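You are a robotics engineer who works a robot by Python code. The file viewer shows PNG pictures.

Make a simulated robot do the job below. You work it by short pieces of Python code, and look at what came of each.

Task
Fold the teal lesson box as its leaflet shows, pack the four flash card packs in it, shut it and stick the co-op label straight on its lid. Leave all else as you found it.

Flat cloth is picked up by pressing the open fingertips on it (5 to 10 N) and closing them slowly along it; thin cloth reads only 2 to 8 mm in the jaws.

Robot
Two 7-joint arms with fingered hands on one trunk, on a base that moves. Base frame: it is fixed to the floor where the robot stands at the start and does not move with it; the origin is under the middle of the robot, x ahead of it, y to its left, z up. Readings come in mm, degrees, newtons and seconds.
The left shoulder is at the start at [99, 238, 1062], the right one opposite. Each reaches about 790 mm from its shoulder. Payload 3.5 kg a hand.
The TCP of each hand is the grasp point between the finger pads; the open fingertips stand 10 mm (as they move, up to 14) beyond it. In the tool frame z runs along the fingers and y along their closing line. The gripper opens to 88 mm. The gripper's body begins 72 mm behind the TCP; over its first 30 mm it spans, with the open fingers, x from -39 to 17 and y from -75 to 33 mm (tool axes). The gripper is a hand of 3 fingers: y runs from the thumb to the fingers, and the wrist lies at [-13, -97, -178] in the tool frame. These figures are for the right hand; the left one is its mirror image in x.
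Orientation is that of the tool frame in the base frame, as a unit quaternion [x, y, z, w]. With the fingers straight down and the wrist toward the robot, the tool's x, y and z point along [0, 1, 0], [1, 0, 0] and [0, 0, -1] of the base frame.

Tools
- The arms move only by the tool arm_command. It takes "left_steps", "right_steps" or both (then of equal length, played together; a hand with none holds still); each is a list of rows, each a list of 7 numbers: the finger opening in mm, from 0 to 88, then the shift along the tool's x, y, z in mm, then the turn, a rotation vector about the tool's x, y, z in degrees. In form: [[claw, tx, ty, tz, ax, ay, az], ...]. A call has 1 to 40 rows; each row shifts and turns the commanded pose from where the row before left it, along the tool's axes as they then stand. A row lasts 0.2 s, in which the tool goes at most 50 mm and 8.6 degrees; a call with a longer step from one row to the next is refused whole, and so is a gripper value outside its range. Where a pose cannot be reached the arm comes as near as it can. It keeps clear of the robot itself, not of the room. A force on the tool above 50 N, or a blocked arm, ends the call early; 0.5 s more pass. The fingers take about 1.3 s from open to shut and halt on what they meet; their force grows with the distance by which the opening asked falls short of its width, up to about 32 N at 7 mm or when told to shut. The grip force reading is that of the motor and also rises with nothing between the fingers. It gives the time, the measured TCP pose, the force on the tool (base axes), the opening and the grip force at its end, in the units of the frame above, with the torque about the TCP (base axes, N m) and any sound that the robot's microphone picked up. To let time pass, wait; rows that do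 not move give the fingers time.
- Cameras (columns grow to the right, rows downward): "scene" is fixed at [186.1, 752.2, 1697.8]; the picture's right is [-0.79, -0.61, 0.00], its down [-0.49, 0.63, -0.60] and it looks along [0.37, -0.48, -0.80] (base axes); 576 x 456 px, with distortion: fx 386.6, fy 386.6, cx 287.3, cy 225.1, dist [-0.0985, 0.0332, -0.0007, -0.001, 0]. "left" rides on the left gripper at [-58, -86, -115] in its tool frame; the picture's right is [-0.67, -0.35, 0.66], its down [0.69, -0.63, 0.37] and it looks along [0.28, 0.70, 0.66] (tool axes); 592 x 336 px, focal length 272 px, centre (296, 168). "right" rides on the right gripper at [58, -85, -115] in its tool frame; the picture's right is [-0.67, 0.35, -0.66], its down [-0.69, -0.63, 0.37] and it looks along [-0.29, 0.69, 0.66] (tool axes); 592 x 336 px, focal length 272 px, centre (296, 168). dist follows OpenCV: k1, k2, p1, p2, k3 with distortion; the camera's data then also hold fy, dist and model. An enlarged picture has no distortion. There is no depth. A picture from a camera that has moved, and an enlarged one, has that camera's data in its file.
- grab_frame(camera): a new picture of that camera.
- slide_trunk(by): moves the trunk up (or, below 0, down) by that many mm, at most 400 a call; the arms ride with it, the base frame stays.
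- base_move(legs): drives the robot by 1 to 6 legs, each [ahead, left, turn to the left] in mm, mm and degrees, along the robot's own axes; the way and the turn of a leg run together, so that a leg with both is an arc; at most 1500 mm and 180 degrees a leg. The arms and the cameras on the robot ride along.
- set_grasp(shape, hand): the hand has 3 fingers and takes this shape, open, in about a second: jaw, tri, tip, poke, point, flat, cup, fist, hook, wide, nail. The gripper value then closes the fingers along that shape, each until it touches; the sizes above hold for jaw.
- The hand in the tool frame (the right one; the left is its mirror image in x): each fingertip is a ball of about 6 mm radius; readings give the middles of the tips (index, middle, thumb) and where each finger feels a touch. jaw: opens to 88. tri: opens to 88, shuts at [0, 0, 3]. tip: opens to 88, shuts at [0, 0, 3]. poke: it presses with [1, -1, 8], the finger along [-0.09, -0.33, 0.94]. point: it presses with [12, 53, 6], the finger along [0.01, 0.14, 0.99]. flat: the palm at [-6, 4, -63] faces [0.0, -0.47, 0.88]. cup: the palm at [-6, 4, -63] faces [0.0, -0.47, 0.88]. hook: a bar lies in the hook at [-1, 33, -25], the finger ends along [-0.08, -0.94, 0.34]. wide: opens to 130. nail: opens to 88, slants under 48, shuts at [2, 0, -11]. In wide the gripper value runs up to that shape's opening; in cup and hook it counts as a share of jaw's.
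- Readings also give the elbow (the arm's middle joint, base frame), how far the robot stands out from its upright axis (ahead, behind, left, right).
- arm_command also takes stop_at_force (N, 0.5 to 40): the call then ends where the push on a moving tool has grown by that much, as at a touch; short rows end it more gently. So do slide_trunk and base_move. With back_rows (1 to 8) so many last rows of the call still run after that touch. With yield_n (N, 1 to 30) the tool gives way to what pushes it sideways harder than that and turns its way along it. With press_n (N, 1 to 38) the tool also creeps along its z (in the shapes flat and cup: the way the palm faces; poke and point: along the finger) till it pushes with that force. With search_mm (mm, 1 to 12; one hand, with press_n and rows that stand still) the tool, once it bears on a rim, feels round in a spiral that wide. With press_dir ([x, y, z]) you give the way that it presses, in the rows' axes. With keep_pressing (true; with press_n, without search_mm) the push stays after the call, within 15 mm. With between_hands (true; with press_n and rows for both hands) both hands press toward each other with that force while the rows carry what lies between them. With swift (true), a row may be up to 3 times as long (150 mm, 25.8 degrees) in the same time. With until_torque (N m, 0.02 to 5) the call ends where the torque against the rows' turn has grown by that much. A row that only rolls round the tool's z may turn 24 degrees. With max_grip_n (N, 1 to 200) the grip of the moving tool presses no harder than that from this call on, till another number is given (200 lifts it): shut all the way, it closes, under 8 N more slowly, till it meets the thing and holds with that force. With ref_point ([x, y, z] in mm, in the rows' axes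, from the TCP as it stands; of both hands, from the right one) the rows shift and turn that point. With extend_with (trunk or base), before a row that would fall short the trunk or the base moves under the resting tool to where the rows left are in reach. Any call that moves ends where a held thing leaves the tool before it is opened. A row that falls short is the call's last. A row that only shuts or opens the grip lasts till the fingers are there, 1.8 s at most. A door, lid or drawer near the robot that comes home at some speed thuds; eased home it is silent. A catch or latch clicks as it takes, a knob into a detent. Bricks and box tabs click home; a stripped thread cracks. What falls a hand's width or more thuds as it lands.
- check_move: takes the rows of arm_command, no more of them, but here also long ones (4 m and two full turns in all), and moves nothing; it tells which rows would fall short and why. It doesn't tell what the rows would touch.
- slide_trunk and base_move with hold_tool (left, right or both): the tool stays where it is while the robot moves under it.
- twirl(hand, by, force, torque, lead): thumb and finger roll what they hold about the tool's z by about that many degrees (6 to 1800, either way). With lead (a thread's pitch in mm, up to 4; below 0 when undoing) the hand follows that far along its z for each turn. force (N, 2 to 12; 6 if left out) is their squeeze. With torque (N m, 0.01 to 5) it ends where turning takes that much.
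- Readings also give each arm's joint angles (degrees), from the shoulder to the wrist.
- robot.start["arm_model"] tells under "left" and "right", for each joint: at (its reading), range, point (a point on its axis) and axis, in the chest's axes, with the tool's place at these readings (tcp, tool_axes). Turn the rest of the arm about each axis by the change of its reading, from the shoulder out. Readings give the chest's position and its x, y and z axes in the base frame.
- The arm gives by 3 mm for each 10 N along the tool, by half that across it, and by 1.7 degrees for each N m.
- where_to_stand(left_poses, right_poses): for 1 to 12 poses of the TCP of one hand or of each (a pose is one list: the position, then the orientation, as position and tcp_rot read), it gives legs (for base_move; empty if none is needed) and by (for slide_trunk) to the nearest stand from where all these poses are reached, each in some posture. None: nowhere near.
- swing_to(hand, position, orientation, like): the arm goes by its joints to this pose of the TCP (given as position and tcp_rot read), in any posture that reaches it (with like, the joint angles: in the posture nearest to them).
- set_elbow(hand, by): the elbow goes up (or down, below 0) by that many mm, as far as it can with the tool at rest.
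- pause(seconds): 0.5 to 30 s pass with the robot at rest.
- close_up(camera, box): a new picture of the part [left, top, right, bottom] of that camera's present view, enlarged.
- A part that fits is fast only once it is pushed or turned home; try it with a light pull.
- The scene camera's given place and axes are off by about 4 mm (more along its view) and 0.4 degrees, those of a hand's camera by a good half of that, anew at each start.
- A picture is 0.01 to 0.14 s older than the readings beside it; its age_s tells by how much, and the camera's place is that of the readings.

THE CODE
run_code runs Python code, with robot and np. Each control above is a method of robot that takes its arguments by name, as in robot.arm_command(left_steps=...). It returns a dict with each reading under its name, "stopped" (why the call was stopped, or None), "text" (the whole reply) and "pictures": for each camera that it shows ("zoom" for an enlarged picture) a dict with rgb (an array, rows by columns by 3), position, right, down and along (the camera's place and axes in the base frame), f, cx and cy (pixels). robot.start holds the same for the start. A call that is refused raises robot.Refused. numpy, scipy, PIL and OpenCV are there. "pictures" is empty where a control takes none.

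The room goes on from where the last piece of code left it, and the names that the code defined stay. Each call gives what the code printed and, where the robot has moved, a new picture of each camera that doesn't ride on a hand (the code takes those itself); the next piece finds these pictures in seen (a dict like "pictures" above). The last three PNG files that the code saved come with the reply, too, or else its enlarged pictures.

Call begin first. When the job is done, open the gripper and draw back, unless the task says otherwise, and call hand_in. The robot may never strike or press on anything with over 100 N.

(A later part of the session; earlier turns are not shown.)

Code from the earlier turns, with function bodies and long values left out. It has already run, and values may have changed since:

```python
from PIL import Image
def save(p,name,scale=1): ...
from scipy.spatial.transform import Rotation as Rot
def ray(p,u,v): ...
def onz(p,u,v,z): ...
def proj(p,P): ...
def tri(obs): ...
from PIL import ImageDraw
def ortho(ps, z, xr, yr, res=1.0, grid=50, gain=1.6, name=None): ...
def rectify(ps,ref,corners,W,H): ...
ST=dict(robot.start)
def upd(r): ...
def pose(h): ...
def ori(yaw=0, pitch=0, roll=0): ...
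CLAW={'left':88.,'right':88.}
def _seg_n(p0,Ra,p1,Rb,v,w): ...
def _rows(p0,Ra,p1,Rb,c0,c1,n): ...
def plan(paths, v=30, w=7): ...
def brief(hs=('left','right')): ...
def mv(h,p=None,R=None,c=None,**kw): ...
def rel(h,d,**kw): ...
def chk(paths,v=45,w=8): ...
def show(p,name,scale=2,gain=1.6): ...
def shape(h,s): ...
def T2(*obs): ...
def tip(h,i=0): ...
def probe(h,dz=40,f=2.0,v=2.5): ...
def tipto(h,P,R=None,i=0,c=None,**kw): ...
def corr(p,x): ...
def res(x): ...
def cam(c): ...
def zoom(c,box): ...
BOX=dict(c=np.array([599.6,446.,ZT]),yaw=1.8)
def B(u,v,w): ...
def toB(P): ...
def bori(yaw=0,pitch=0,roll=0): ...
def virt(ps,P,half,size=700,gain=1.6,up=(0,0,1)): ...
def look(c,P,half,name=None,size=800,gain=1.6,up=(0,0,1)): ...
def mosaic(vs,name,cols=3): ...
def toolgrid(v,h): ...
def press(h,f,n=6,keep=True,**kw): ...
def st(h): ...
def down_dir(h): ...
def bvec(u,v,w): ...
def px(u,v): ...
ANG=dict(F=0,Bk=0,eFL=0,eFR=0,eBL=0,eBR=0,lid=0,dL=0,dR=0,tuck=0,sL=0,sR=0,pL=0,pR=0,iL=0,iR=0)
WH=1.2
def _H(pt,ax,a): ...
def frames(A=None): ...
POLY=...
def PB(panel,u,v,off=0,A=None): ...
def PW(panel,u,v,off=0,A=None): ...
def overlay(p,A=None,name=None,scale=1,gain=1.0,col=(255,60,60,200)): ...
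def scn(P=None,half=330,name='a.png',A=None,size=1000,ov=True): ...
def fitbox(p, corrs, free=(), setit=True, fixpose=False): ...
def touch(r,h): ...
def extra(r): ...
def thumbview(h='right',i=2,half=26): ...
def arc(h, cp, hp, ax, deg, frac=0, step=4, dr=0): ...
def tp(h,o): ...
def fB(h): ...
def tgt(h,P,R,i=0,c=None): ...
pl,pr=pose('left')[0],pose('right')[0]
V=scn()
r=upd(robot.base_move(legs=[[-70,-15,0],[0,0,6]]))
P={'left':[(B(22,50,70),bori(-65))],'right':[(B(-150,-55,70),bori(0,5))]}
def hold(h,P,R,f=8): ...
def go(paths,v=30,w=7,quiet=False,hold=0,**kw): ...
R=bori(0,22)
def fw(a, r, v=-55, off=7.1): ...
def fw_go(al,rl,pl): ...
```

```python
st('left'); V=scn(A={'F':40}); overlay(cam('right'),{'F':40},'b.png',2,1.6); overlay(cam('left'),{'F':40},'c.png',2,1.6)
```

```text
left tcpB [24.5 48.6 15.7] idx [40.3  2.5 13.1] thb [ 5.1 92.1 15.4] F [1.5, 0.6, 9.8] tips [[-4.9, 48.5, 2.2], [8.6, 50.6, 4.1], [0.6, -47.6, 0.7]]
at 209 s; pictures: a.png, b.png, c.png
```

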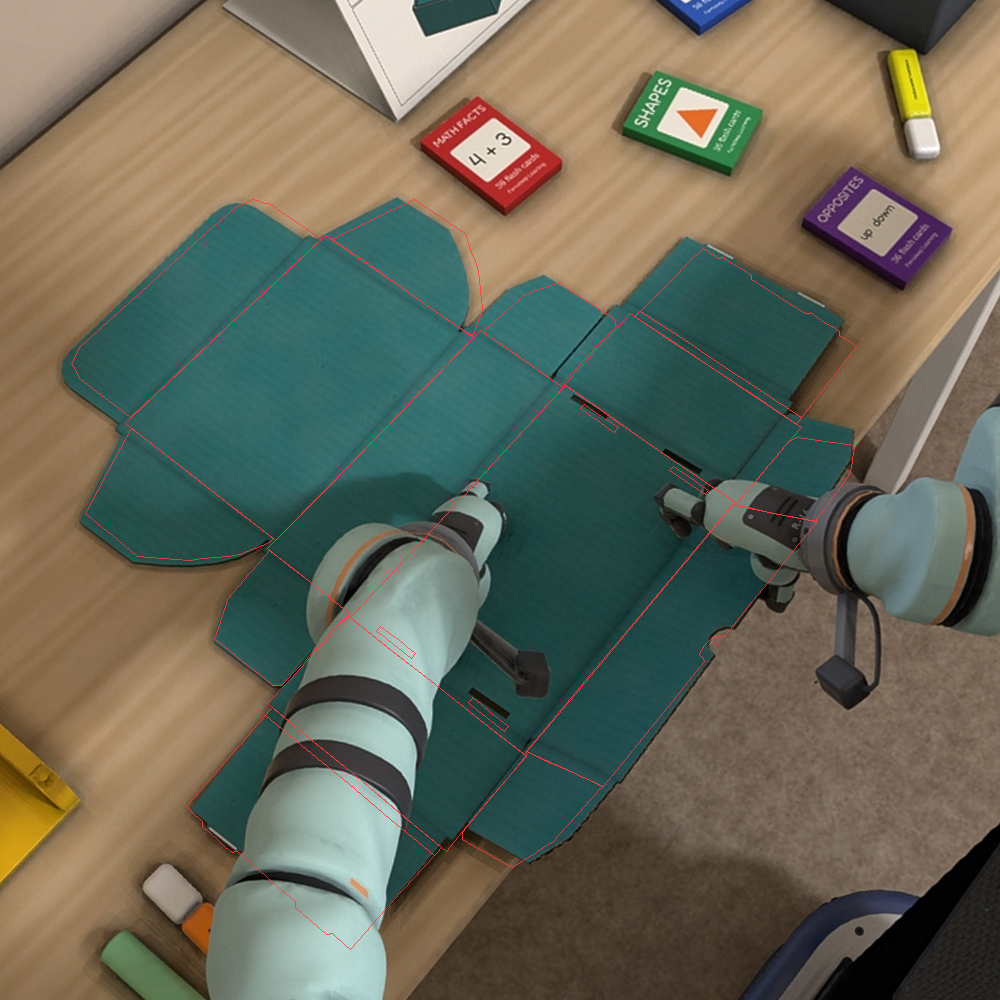

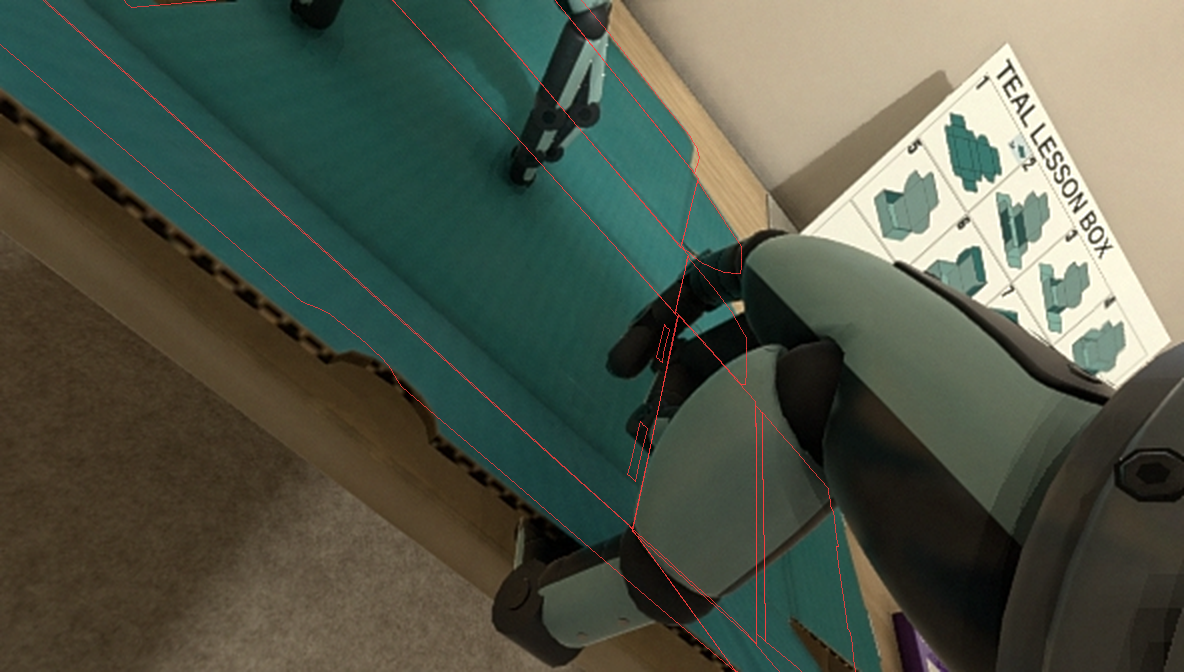

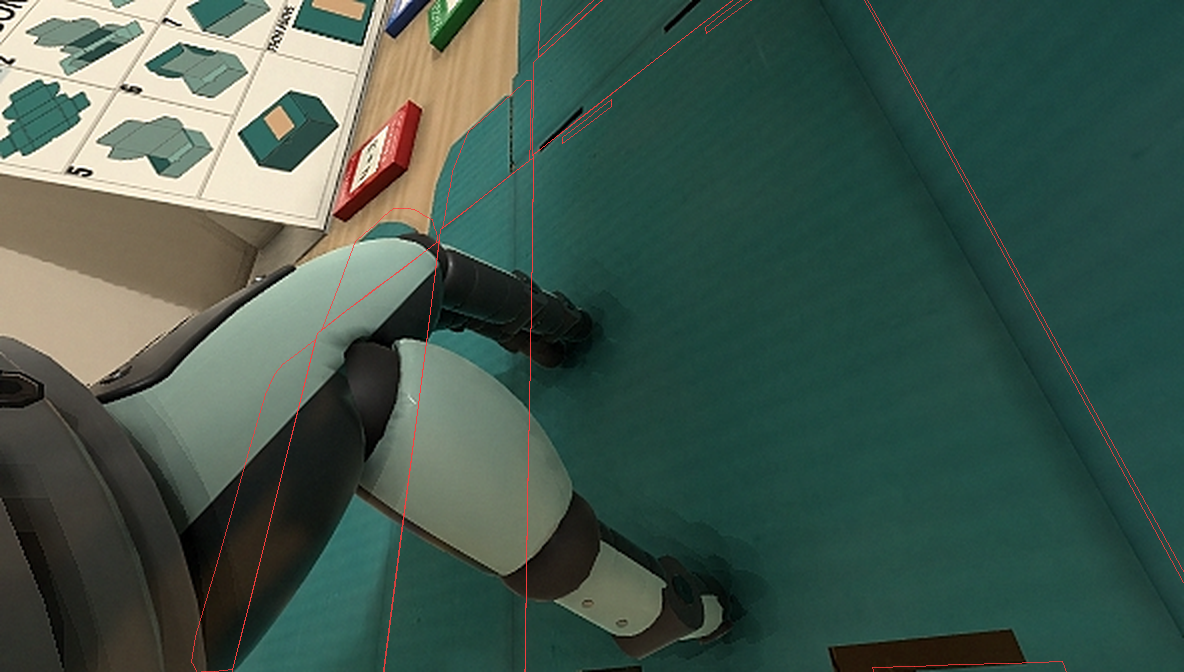

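```python
press('left',18,press_dir=down_dir('left')); st('left')
BOX['yaw']=8.3; BOX['c']=BOX['c']+[1,1,0]
def fw(a,r,v=-45,off=7.1): return PW('F',-74.2-r,v,-off,{'F':a})
for a0,a1 in [(45,60),(60,75),(75,90)]:
    al=np.linspace(a0,a1,5)[1:]; fw_go(al,np.interp(al,[0,60],[68,62]),np.interp(al,[0,60],[22,5]))
st('left')
V=scn(A={'F':90}); overlay(cam('right'),{'F':90},'b.png',2,1.6); overlay(cam('left'),{'F':90},'c.png',2,1.6)
```

```text
left [493.2 488.6 772.6] y [0.52, -0.85, 0.01] z [0.0, -0.01, -1.0] F [0.3, 2.5, 15.8] w 77.7 g 0.1 J [71, 33, -83, 76, 90, -36, 0] E [272, 773, 1064]
left tcpB [23.7 50.7 12.3] idx [39.4  4.5 10.4] thb [ 4.  93.6 12.2] F [0.3, 2.5, 15.8] tips [[-4.9, 48.5, 2.2], [8.4, 50.1, 3.7], [-0.2, -47.3, -0.2]]
60.0 [-111.8  -46.8   50.8] [-3.9 -1.8 -2.4] M 0.286 right_touch: [-, -, [-0.2, -26.6, -14.3]]
75.0 [-96.5 -42.5  58.8] [-3.4 -2.1 -2.1] M 0.238 right_touch: [-, -, [1.0, -24.4, -12.8]]
90.0 [-82.3 -45.8  62.4] [-3.3  0.7 -1.8] M 0.206 right_touch: [-, -, [-0.7, -24.0, -12.4]]
left tcpB [24.6 48.2  9.1] idx [39.4  1.7  7.8] thb [ 6.8 91.9  8. ] F [-0.4, 0.7, 17.3] tips [[-4.9, 48.5, 2.2], [9.6, 51.3, 3.1], [1.1, -47.2, 0.2]]
at 221 s; pictures: scene, a.png, b.png, c.png
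```

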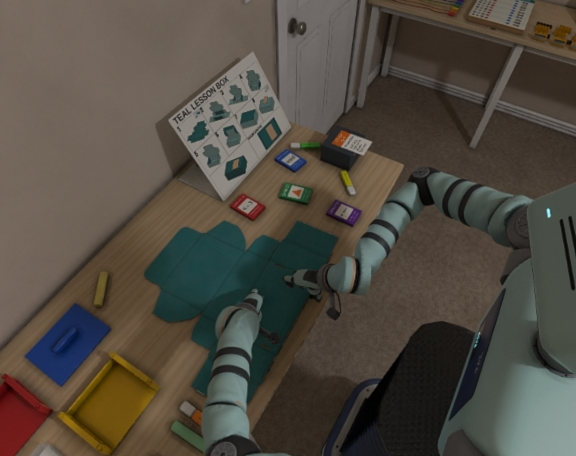

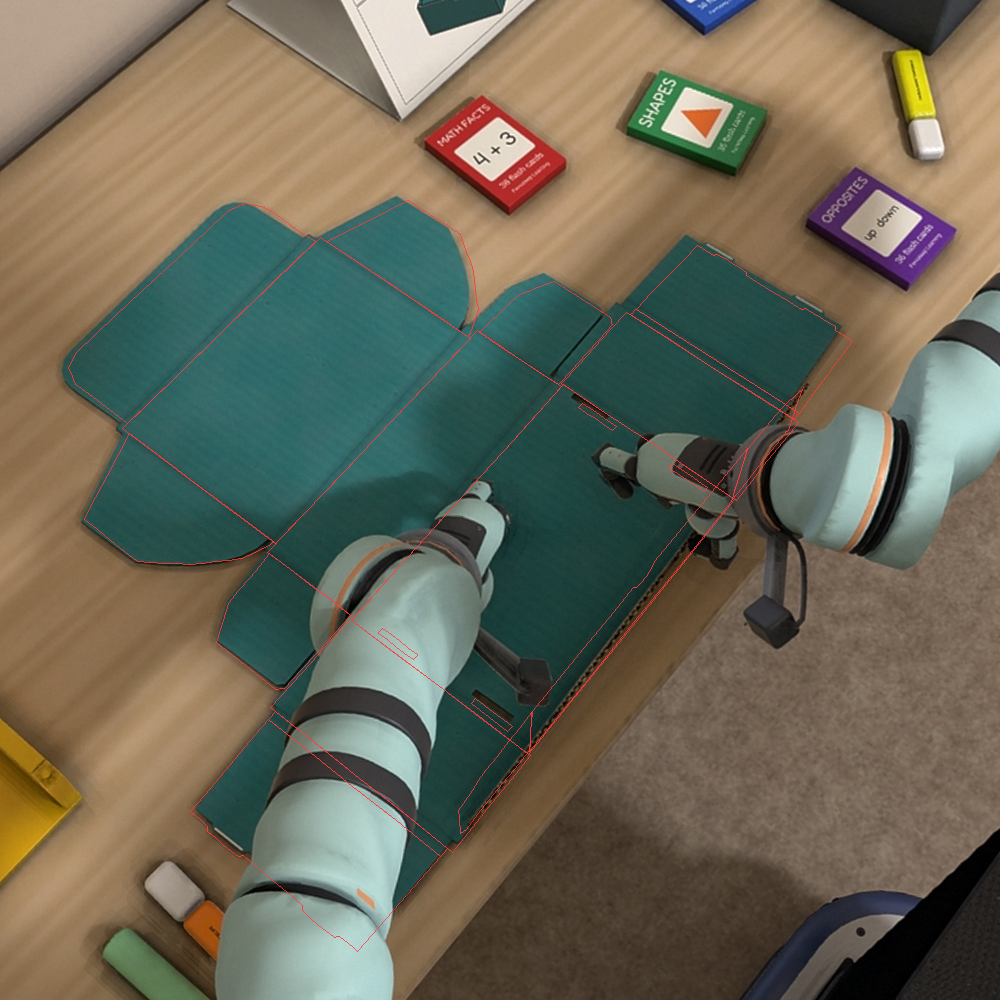

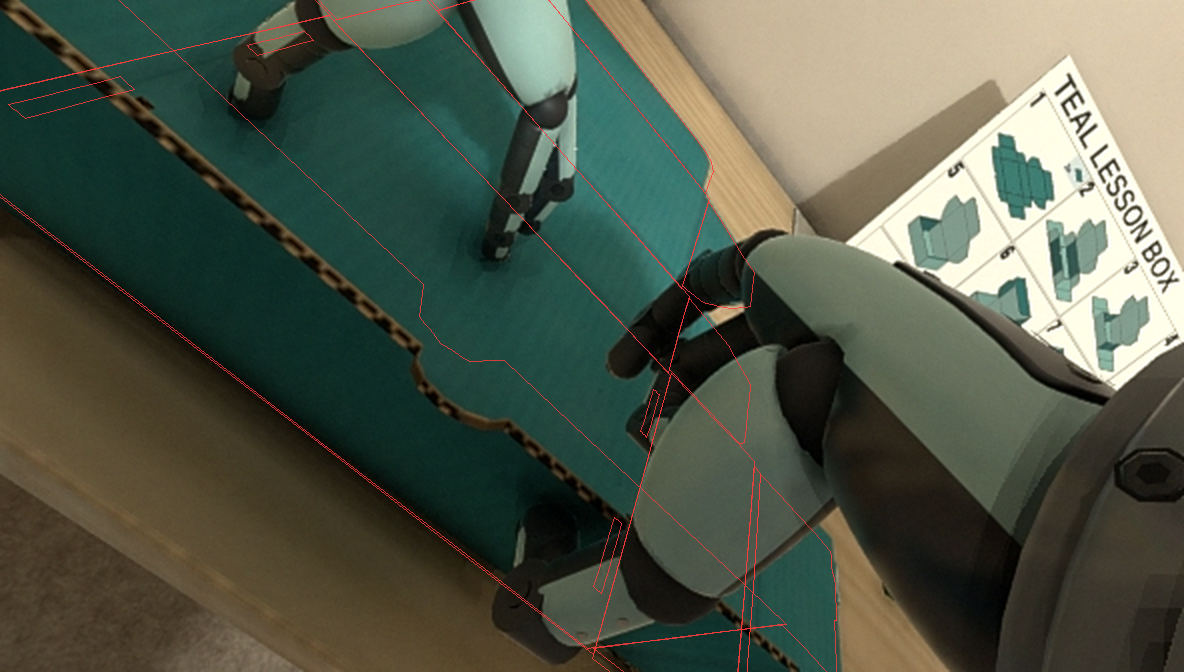

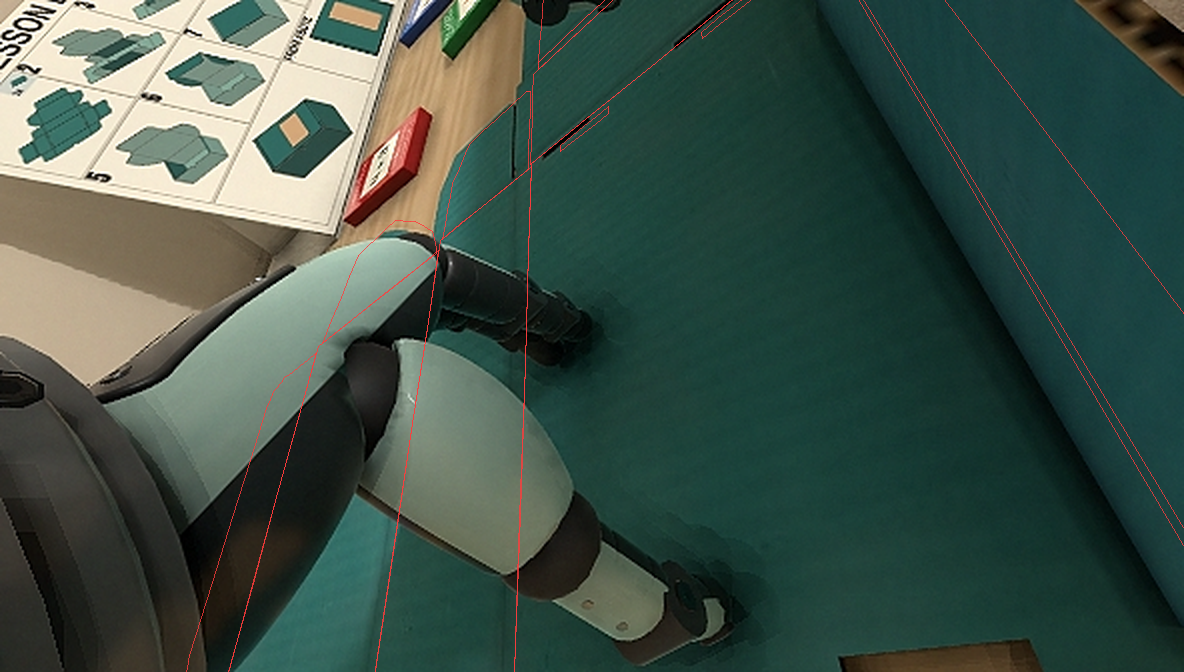

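```python
Rr=cam('right')
fitbox(V,[('dR',266,-172.6,398,198),('dL',266,172.6,82,521),('iR',68.5,-275.3,687,236),('iR',-68.5,-275.3,841,327),('iL',68.5,275.3,194,806),('base',39.2,-109.5,590,408),('base',-39.2,109.5,492,706),(Rr,'F',-150.6,11,208,175),(Rr,'F',-150.6,-11,254,212)],free=('F',))
def fw(a,r,v=-38,off=7.1): return PW('F',-74.2-r,v,-off,{'F':a})
for a0,a1 in [(82,95),(95,108),(108,120)]:
    al=np.linspace(a0,a1,5)[1:]; fw_go(al,[62]*4,np.interp(al,[80,120],[5,0]))
st('left')
overlay(cam('right'),{'F':120},'a.png',2,1.6)
for a0,a1 in [(120,110),(110,100),(100,90),(90,75)]:
    al=np.linspace(a0,a1,3)[1:]; fw_go(al,[62]*2,[0,0])
overlay(cam('right'),{'F':90},'b.png',2,1.6); V=scn(A={'F':90},name='c.png')
```

```text
pose [482.8 432.7 760.3] 9.64 {'F': np.float64(77.7)} res [-0.8 -1.8 -0.7 -0.9 -0.2 -0.9  1.5 -0.3  0.7  1.8  0.7 -0.7  0.7 -0.4 -0.7 -0.9 -1.7 -0.8]
95.0 [-76.  -39.7  64.2] [-2.7  0.1 -1. ] M 0.163 right_touch: [-, -, [0.8, -23.8, -11.0]]
108.0 [-61.4 -37.8  63.8] [-3.5 -1.2 -0.3] M 0.2 right_touch: [-, -, [-0.4, -25.3, -5.9]]
120.0 [-48.9 -37.2  58.7] [-3.1  0.4  2.8] M 0.253 right_touch: [-, -, [-2.1, -26.2, -3.7]]
left tcpB [20.9 49.2  9.8] idx [34.7  2.4  8.8] thb [ 1.8 91.8  8.9] F [5.4, -2.3, 18.4] tips [[-4.9, 48.5, 2.2], [8.5, 49.3, 3.2], [-1.6, -46.7, -0.3]]
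110.0 [-60.6 -39.7  61.4] [-1.5  0.7  0.7] M 0.099 right_touch: [-, -, [-0.6, -24.7, -9.7]]
100.0 [-68.  -37.4  63.3] [-1.1 -0.7  0.1] M 0.066 right_touch: [-, -, [-0.1, -24.1, -11.3]]
90.0 [-82.4 -36.4  62.3] [-0.1 -0.1 -0.2] M 0.008 None
75.0 [-95.7 -37.9  58.6] [ 0.1  0.4 -0.3] M 0.0 None
at 237 s; pictures: scene, a.png, b.png, c.png
```

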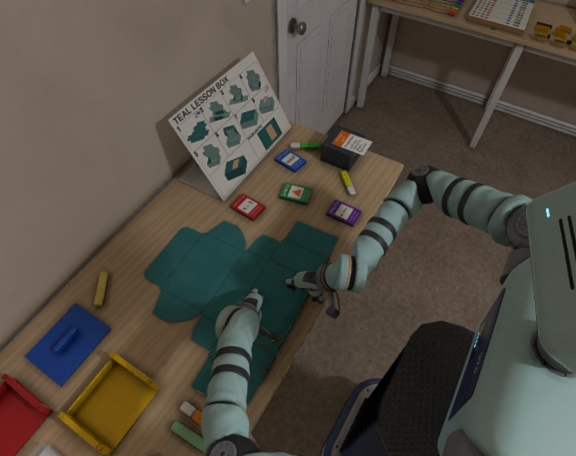

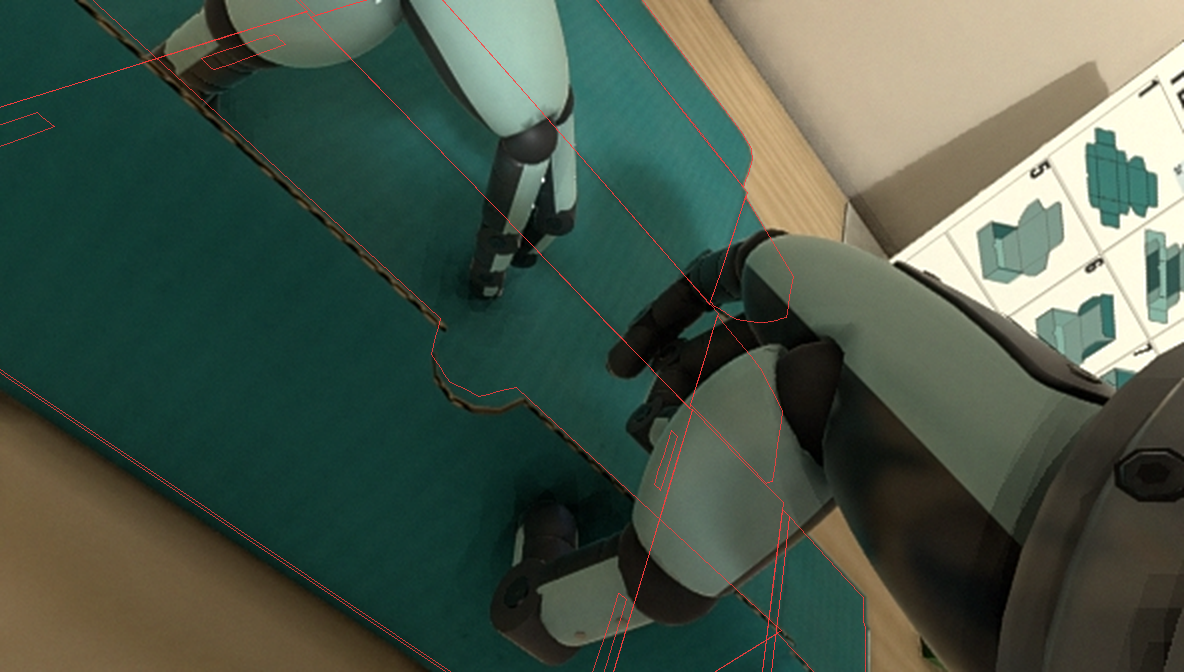

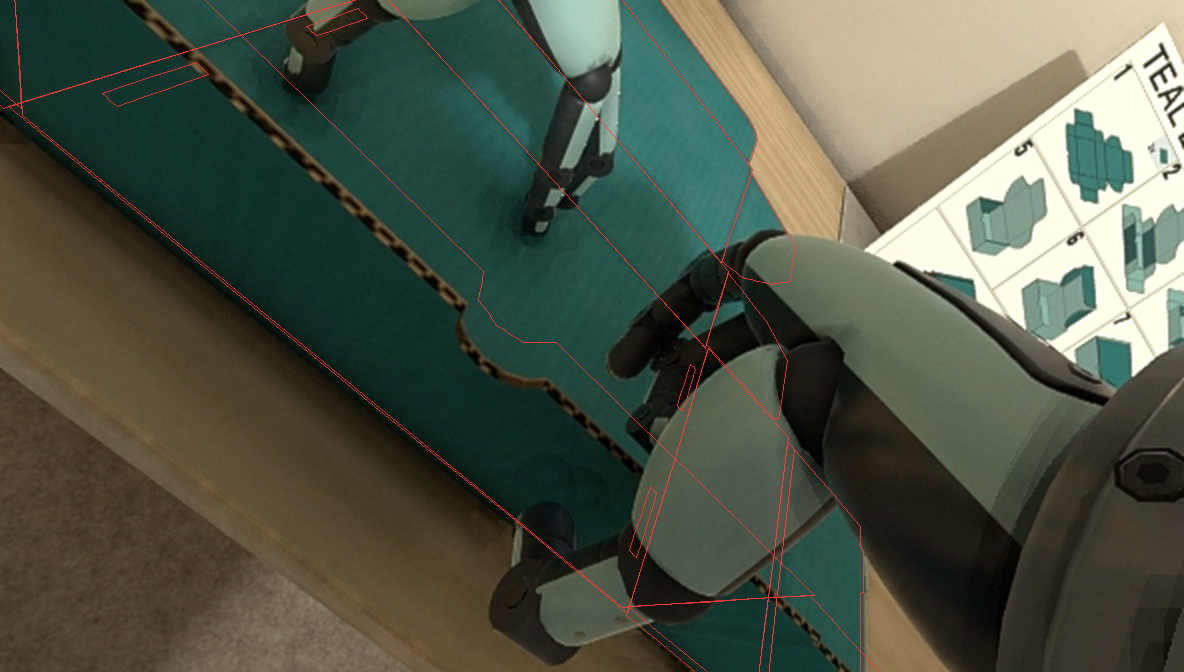

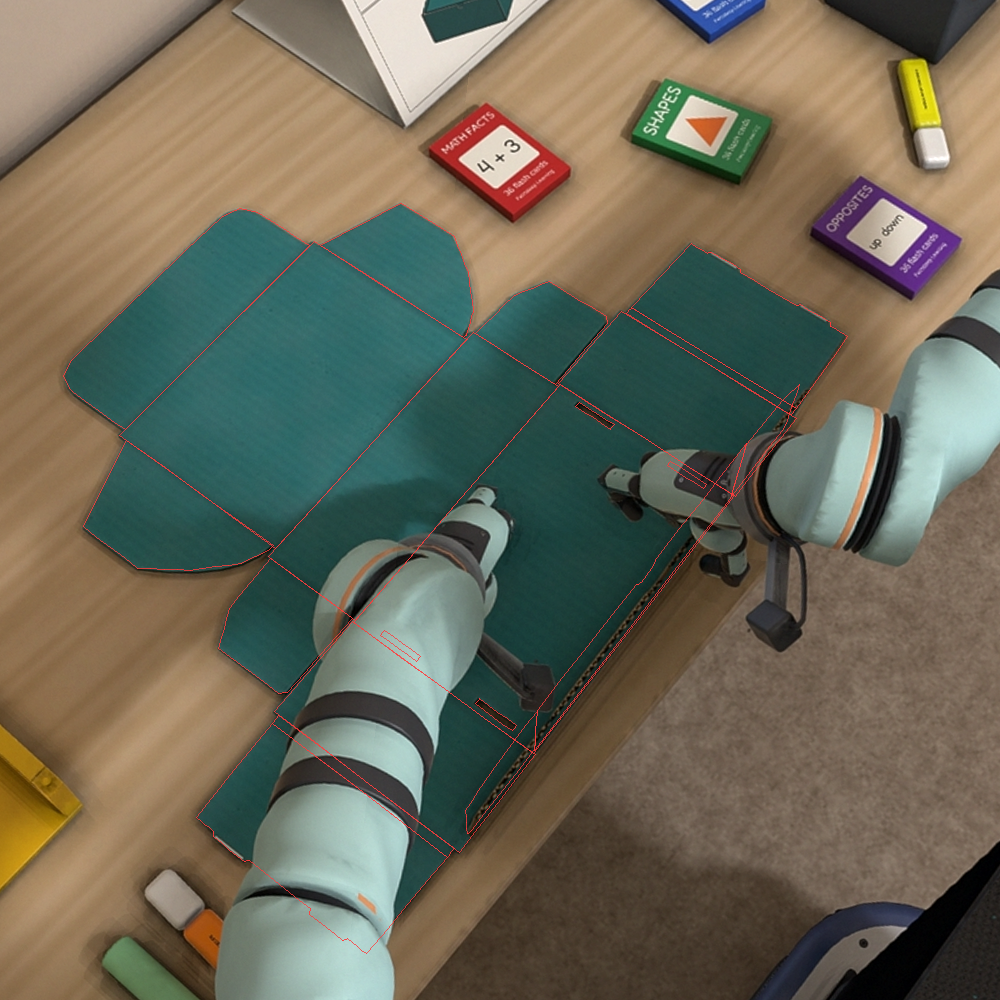

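```python
al=np.linspace(80,127,12); fw_go(al,[62]*12,[0]*12)
upd(robot.pause(seconds=1))
al=np.linspace(122,78,8); fw_go(al,[62]*8,[0]*8)
overlay(cam('right'),{'F':90},'b.png',2,1.6); overlay(cam('left'),{'F':90},'a.png',2,1.6);V=scn(A={'F':90},name='c.png')
```

```text
127.0 [-44.1 -37.4  57. ] [-3.6  0.1  2. ] M 0.25 right_touch: [-, -, [-2.4, -25.4, -4.1]]
78.0 [-95.8 -37.7  60.5] [-0.   0.   0.1] M 0.001 None
at 248 s; pictures: scene, b.png, a.png, c.png
```

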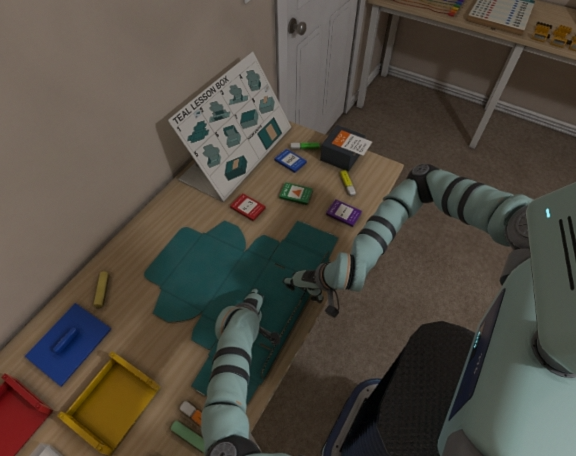

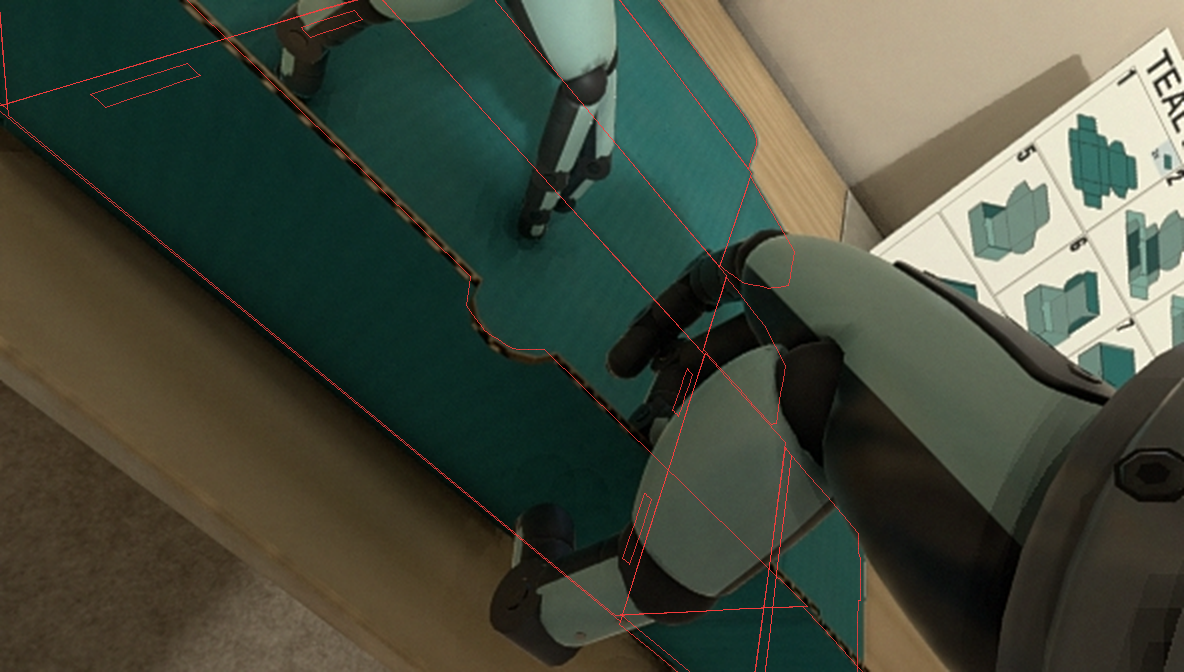

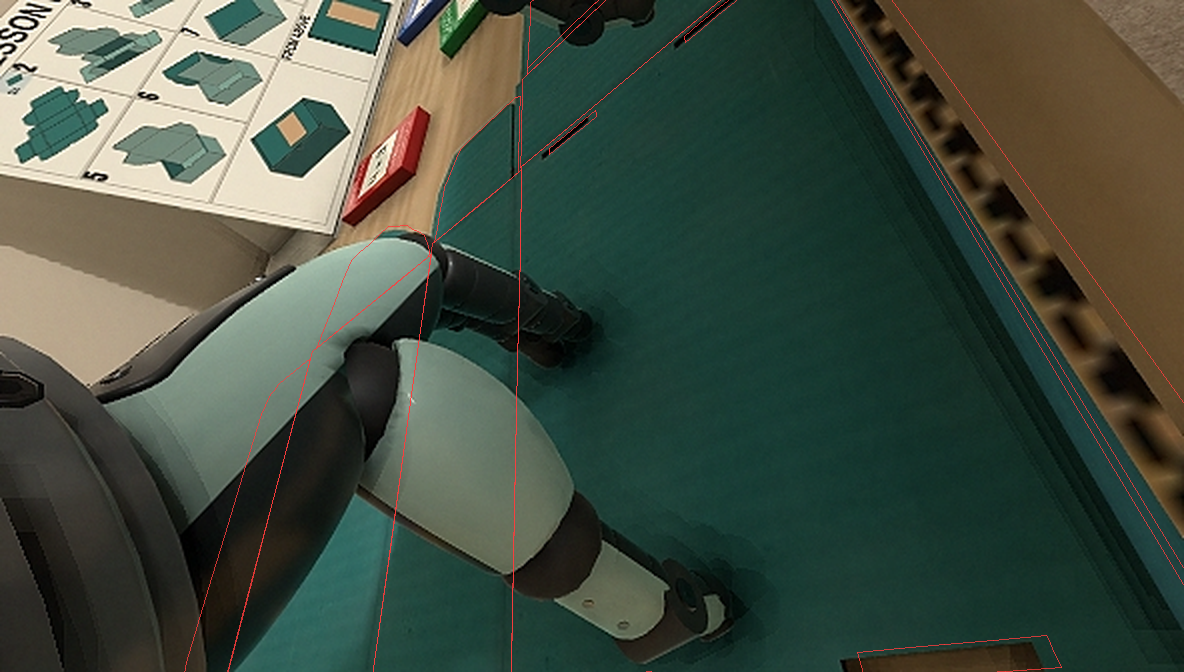

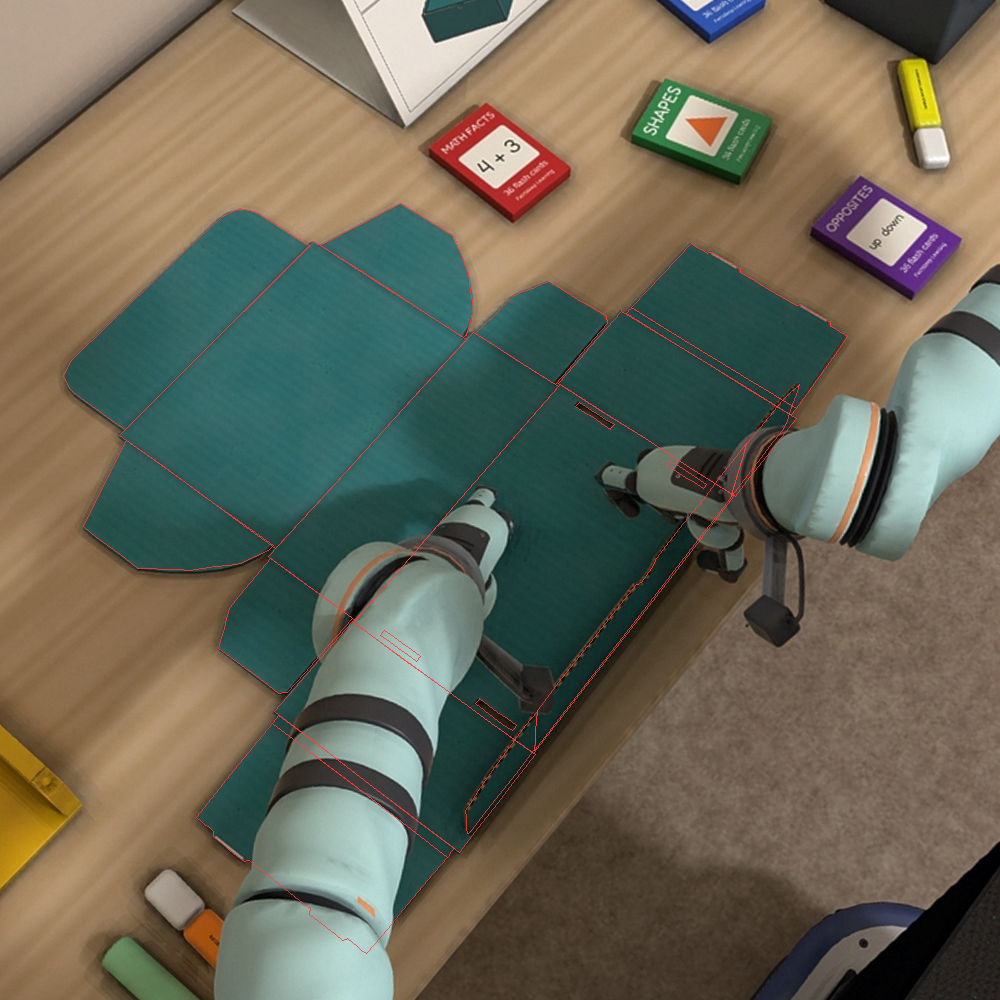

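```python
ANG['F']=90
go({'left':[(pose('left')[0]+[0,0,100],)],'right':[(pose('right')[0]+[0,0,60],)]},v=15)
FING={ # right hand: index PIP,DIP,tip ; middle PIP,DIP,tip ; thumb MCP,IP,tip
('nail',45):[(4,51,-35),(2,43,-15),(0.5,28.3,-11),(-10,28,-25),(-8,2,-26),(-8,-3,-40),(3,-37,-44),(2,-46,-16),(0,-28.7,-11.3)],
('nail',0):[(5,32,-26),(5,17,-10),(4.8,1.6,-11),(-10,28,-25),(-8,0,-31),(-7,-3,-46),(3,-35,-43),(2,-24,-15),(1.5,-5,-11.7)],
('poke',0):[(5,14,-27),(3,6,-8),(2.3,0.5,2.6),(-10,28,-25),(-8,2,-26),(-8,-3,-40),(5,-38,-43),(5,-17,-20),(5.4,-2,-34)],
('point',0):[(9,46,-32),(10,51,-10),(11,52.3,0),(-10,17,-25),(-9,-8,-33),(-8.4,-6.7,-47.6),(8,-14,-39),(12,10,-18),(15,26,-23)],
('jaw',88):[(6,42,-28),(5,48,-10),(5,49.3,2),(-11,53,-33),(-10,54,-9),(-9.5,50,3),(2,-38,-44),(0,-48,-14),(0,-50,1.5)],
('jaw',0):[(6,19,-27),(5,10,-8),(5,6,3),(-11,30,-26),(-10,17,-6),(-9,6,3),(2,-28,-40),(0,-17,-12),(0,-7,2)],
('tip',88):[(5,42,-28),(2,47,-9),(0,48,3),(-10,28,-25),(-8,2,-26),(-8,-3,-40),(2,-38,-44),(0,-48,-14),(0,-50,1.5)],
('tip',0):[(5,19,-27),(2,10,-8),(0,6,3),(-10,28,-25),(-8,2,-26),(-8,-3,-40),(2,-28,-40),(0,-17,-12),(0,-7,2)]}
def spheres(h,s,c):
    ks=sorted(k[1] for k in FING if k[0]==s)
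    if len(ks)==1: J=np.array(FING[s,ks[0]],float)
    else:
        t=np.clip((c-ks[0])/(ks[1]-ks[0]),0,1);J=np.array(FING[s,ks[0]],float)*(1-t)+t*np.array(FING[s,ks[1]],float)
    S=[]
    def cap(n,a,b,r1,r2,k=4):
        for t in np.linspace(0,1,k): S.append((n,*(np.array(a,float)*(1-t)+t*np.array(b,float)),r1*(1-t)+r2*t))
    for n,m,o in(('idx',(8,28,-67),0),('mid',(-12,28,-67),3)):
        cap(n+'P',m,J[o],7.5,6.5,6);cap(n+'M',J[o],J[o+1],6.5,6);cap(n+'D',J[o+1],(J[o+1]+J[o+2])/2,6,6,2);S.append((n+'T',*J[o+2],6))
    cap('thbC',(5,-22,-72),(J[6]*0.7+0.3*np.array([5,-22,-72])),13,13);cap('thbM',J[6],J[7],8,7,5);cap('thbD',J[7],(J[7]+J[8])/2,7,6,2);S.append(('thbT',*J[8],6))
    for x in(-12,0,8): cap('palm',(x,22,-70),(x-2,-40,-100),9,14,7)
    ax=np.array([0,-0.625,-0.78]);e2=np.array([0,0.78,-0.625])
    for a in np.linspace(0,2*np.pi,12,endpoint=False): S.append(('flange',*(np.array([-13,-50,-122])+22*(np.cos(a)*np.array([1,0,0])+np.sin(a)*e2)),12))
    cap('wrist',(-13,-72,-150),(-13,-97,-178),38,46,3)
    cap('strut',(20,-66,-115),(58,-92,-122),7,7);S.append(('cam',62,-96,-126,19))
    nm=[q[0] for q in S];A=np.array([q[1:] for q in S],float)
    if h=='left': A[:,0]*=-1
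    return nm,A
def _pd(Q,poly):
    poly=np.array(poly,float);a=poly;b=np.roll(poly,-1,0);q=Q[:,None,:2]
    t=np.clip(((q-a)*(b-a)).sum(2)/((b-a)**2).sum(1),0,1);d=np.linalg.norm(q-(a+t[...,None]*(b-a)),axis=2).min(1)
    y=q[...,1];x=q[...,0];cr=((a[:,1]>y)!=(b[:,1]>y))&(x<(b[:,0]-a[:,0])*(y-a[:,1])/(b[:,1]-a[:,1]+1e-12)+a[:,0])
    d[cr.sum(1)%2==1]=0
    return np.hypot(d,Q[:,2]-WH)-1.1
def wsph(h,p,R,s=None,c=None,elbow=None):
    nm,A=spheres(h,s or ST[h+'_shape'],CLAW[h] if c is None else c);W=np.array(p)+R.apply(A[:,:3]);r=A[:,3]
    if elbow is not None:
        w=W[nm.index('wrist')+2];E=np.array([w+(np.array(elbow)-w)*t for t in np.linspace(.1,1,10)]);W=np.vstack([W,E]);r=np.concatenate([r,[42]*10]);nm=nm+['arm']*10
    return nm,W,r
def clear(h,p,R,s=None,c=None,A=None,lim=8,elbow=None,Tb=None,skip=()):
    nm,W,r=wsph(h,p,R,s,c,elbow);Q=Rot.from_euler('z',-BOX['yaw'],degrees=True).apply(W-BOX['c']);T=frames(A);out={}
    D={'table':Q[:,2]-r}
    for k in POLY:
        Ti=np.linalg.inv(T[k] if Tb is None else Tb@T[k]);D[k]=_pd(Q@Ti[:3,:3].T+Ti[:3,3],POLY[k])-r
    for k,d in D.items():
        for i in np.where(d<lim)[0]:
            if k in skip or nm[i] in skip or (nm[i],k) in skip: continue
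            out[nm[i],k]=min(out.get((nm[i],k),99),round(float(d[i]),1))
    return sorted([(v,)+k for k,v in out.items()])
def handdist(a,b):
    n1,W1,r1=wsph(*a);n2,W2,r2=wsph(*b);D=np.linalg.norm(W1[:,None]-W2[None],axis=2)-r1[:,None]-r2[None];i,j=np.unravel_index(D.argmin(),D.shape);return round(float(D[i,j]),1),n1[i],n2[j]
def drawhand(v,h,name,gain=1):
    im=Image.fromarray(np.clip(v['rgb']*float(gain),0,255).astype(np.uint8)) if isinstance(v,dict) else v;d=ImageDraw.Draw(im,'RGBA')
    for hh in ([h] if isinstance(h,str) else h):
        nm,W,r=wsph(hh,*pose(hh),elbow=ST[hh+'_elbow']);q=proj(v,W);Z=(W-v['position'])@v['along']
        for (x,y),rr,z in zip(q,r,Z):
            if z>20: k=rr*v['f']/z;d.ellipse([x-k,y-k,x+k,y+k],outline=(255,255,0,110))
    im.save(name)
V=look('scene',B(-40,-20,130),230,size=1000);drawhand(V,['left','right'],'a.png')
```

```text
left [495.  485.8 862.2] y [0.53, -0.85, -0.01] z [-0.01, 0.0, -1.0] F [0.0, 0.4, 0.5] w 82.4 g 0.2 J [80, 40, -81, 86, 94, -45, 10] E [282, 792, 1118]
right [426.7 383.2 868.9] y [0.99, 0.17, 0.0] z [-0.0, 0.01, -1.0] F [0.3, -0.1, 0.6] w 45.9 g 0.1 J [65, 47, -72, 122, 62, -101, 117] E [319, 68, 1071]
  OFF left [-0.2  1.  -8.2] 2.0
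at 253 s; pictures: scene, a.png
```

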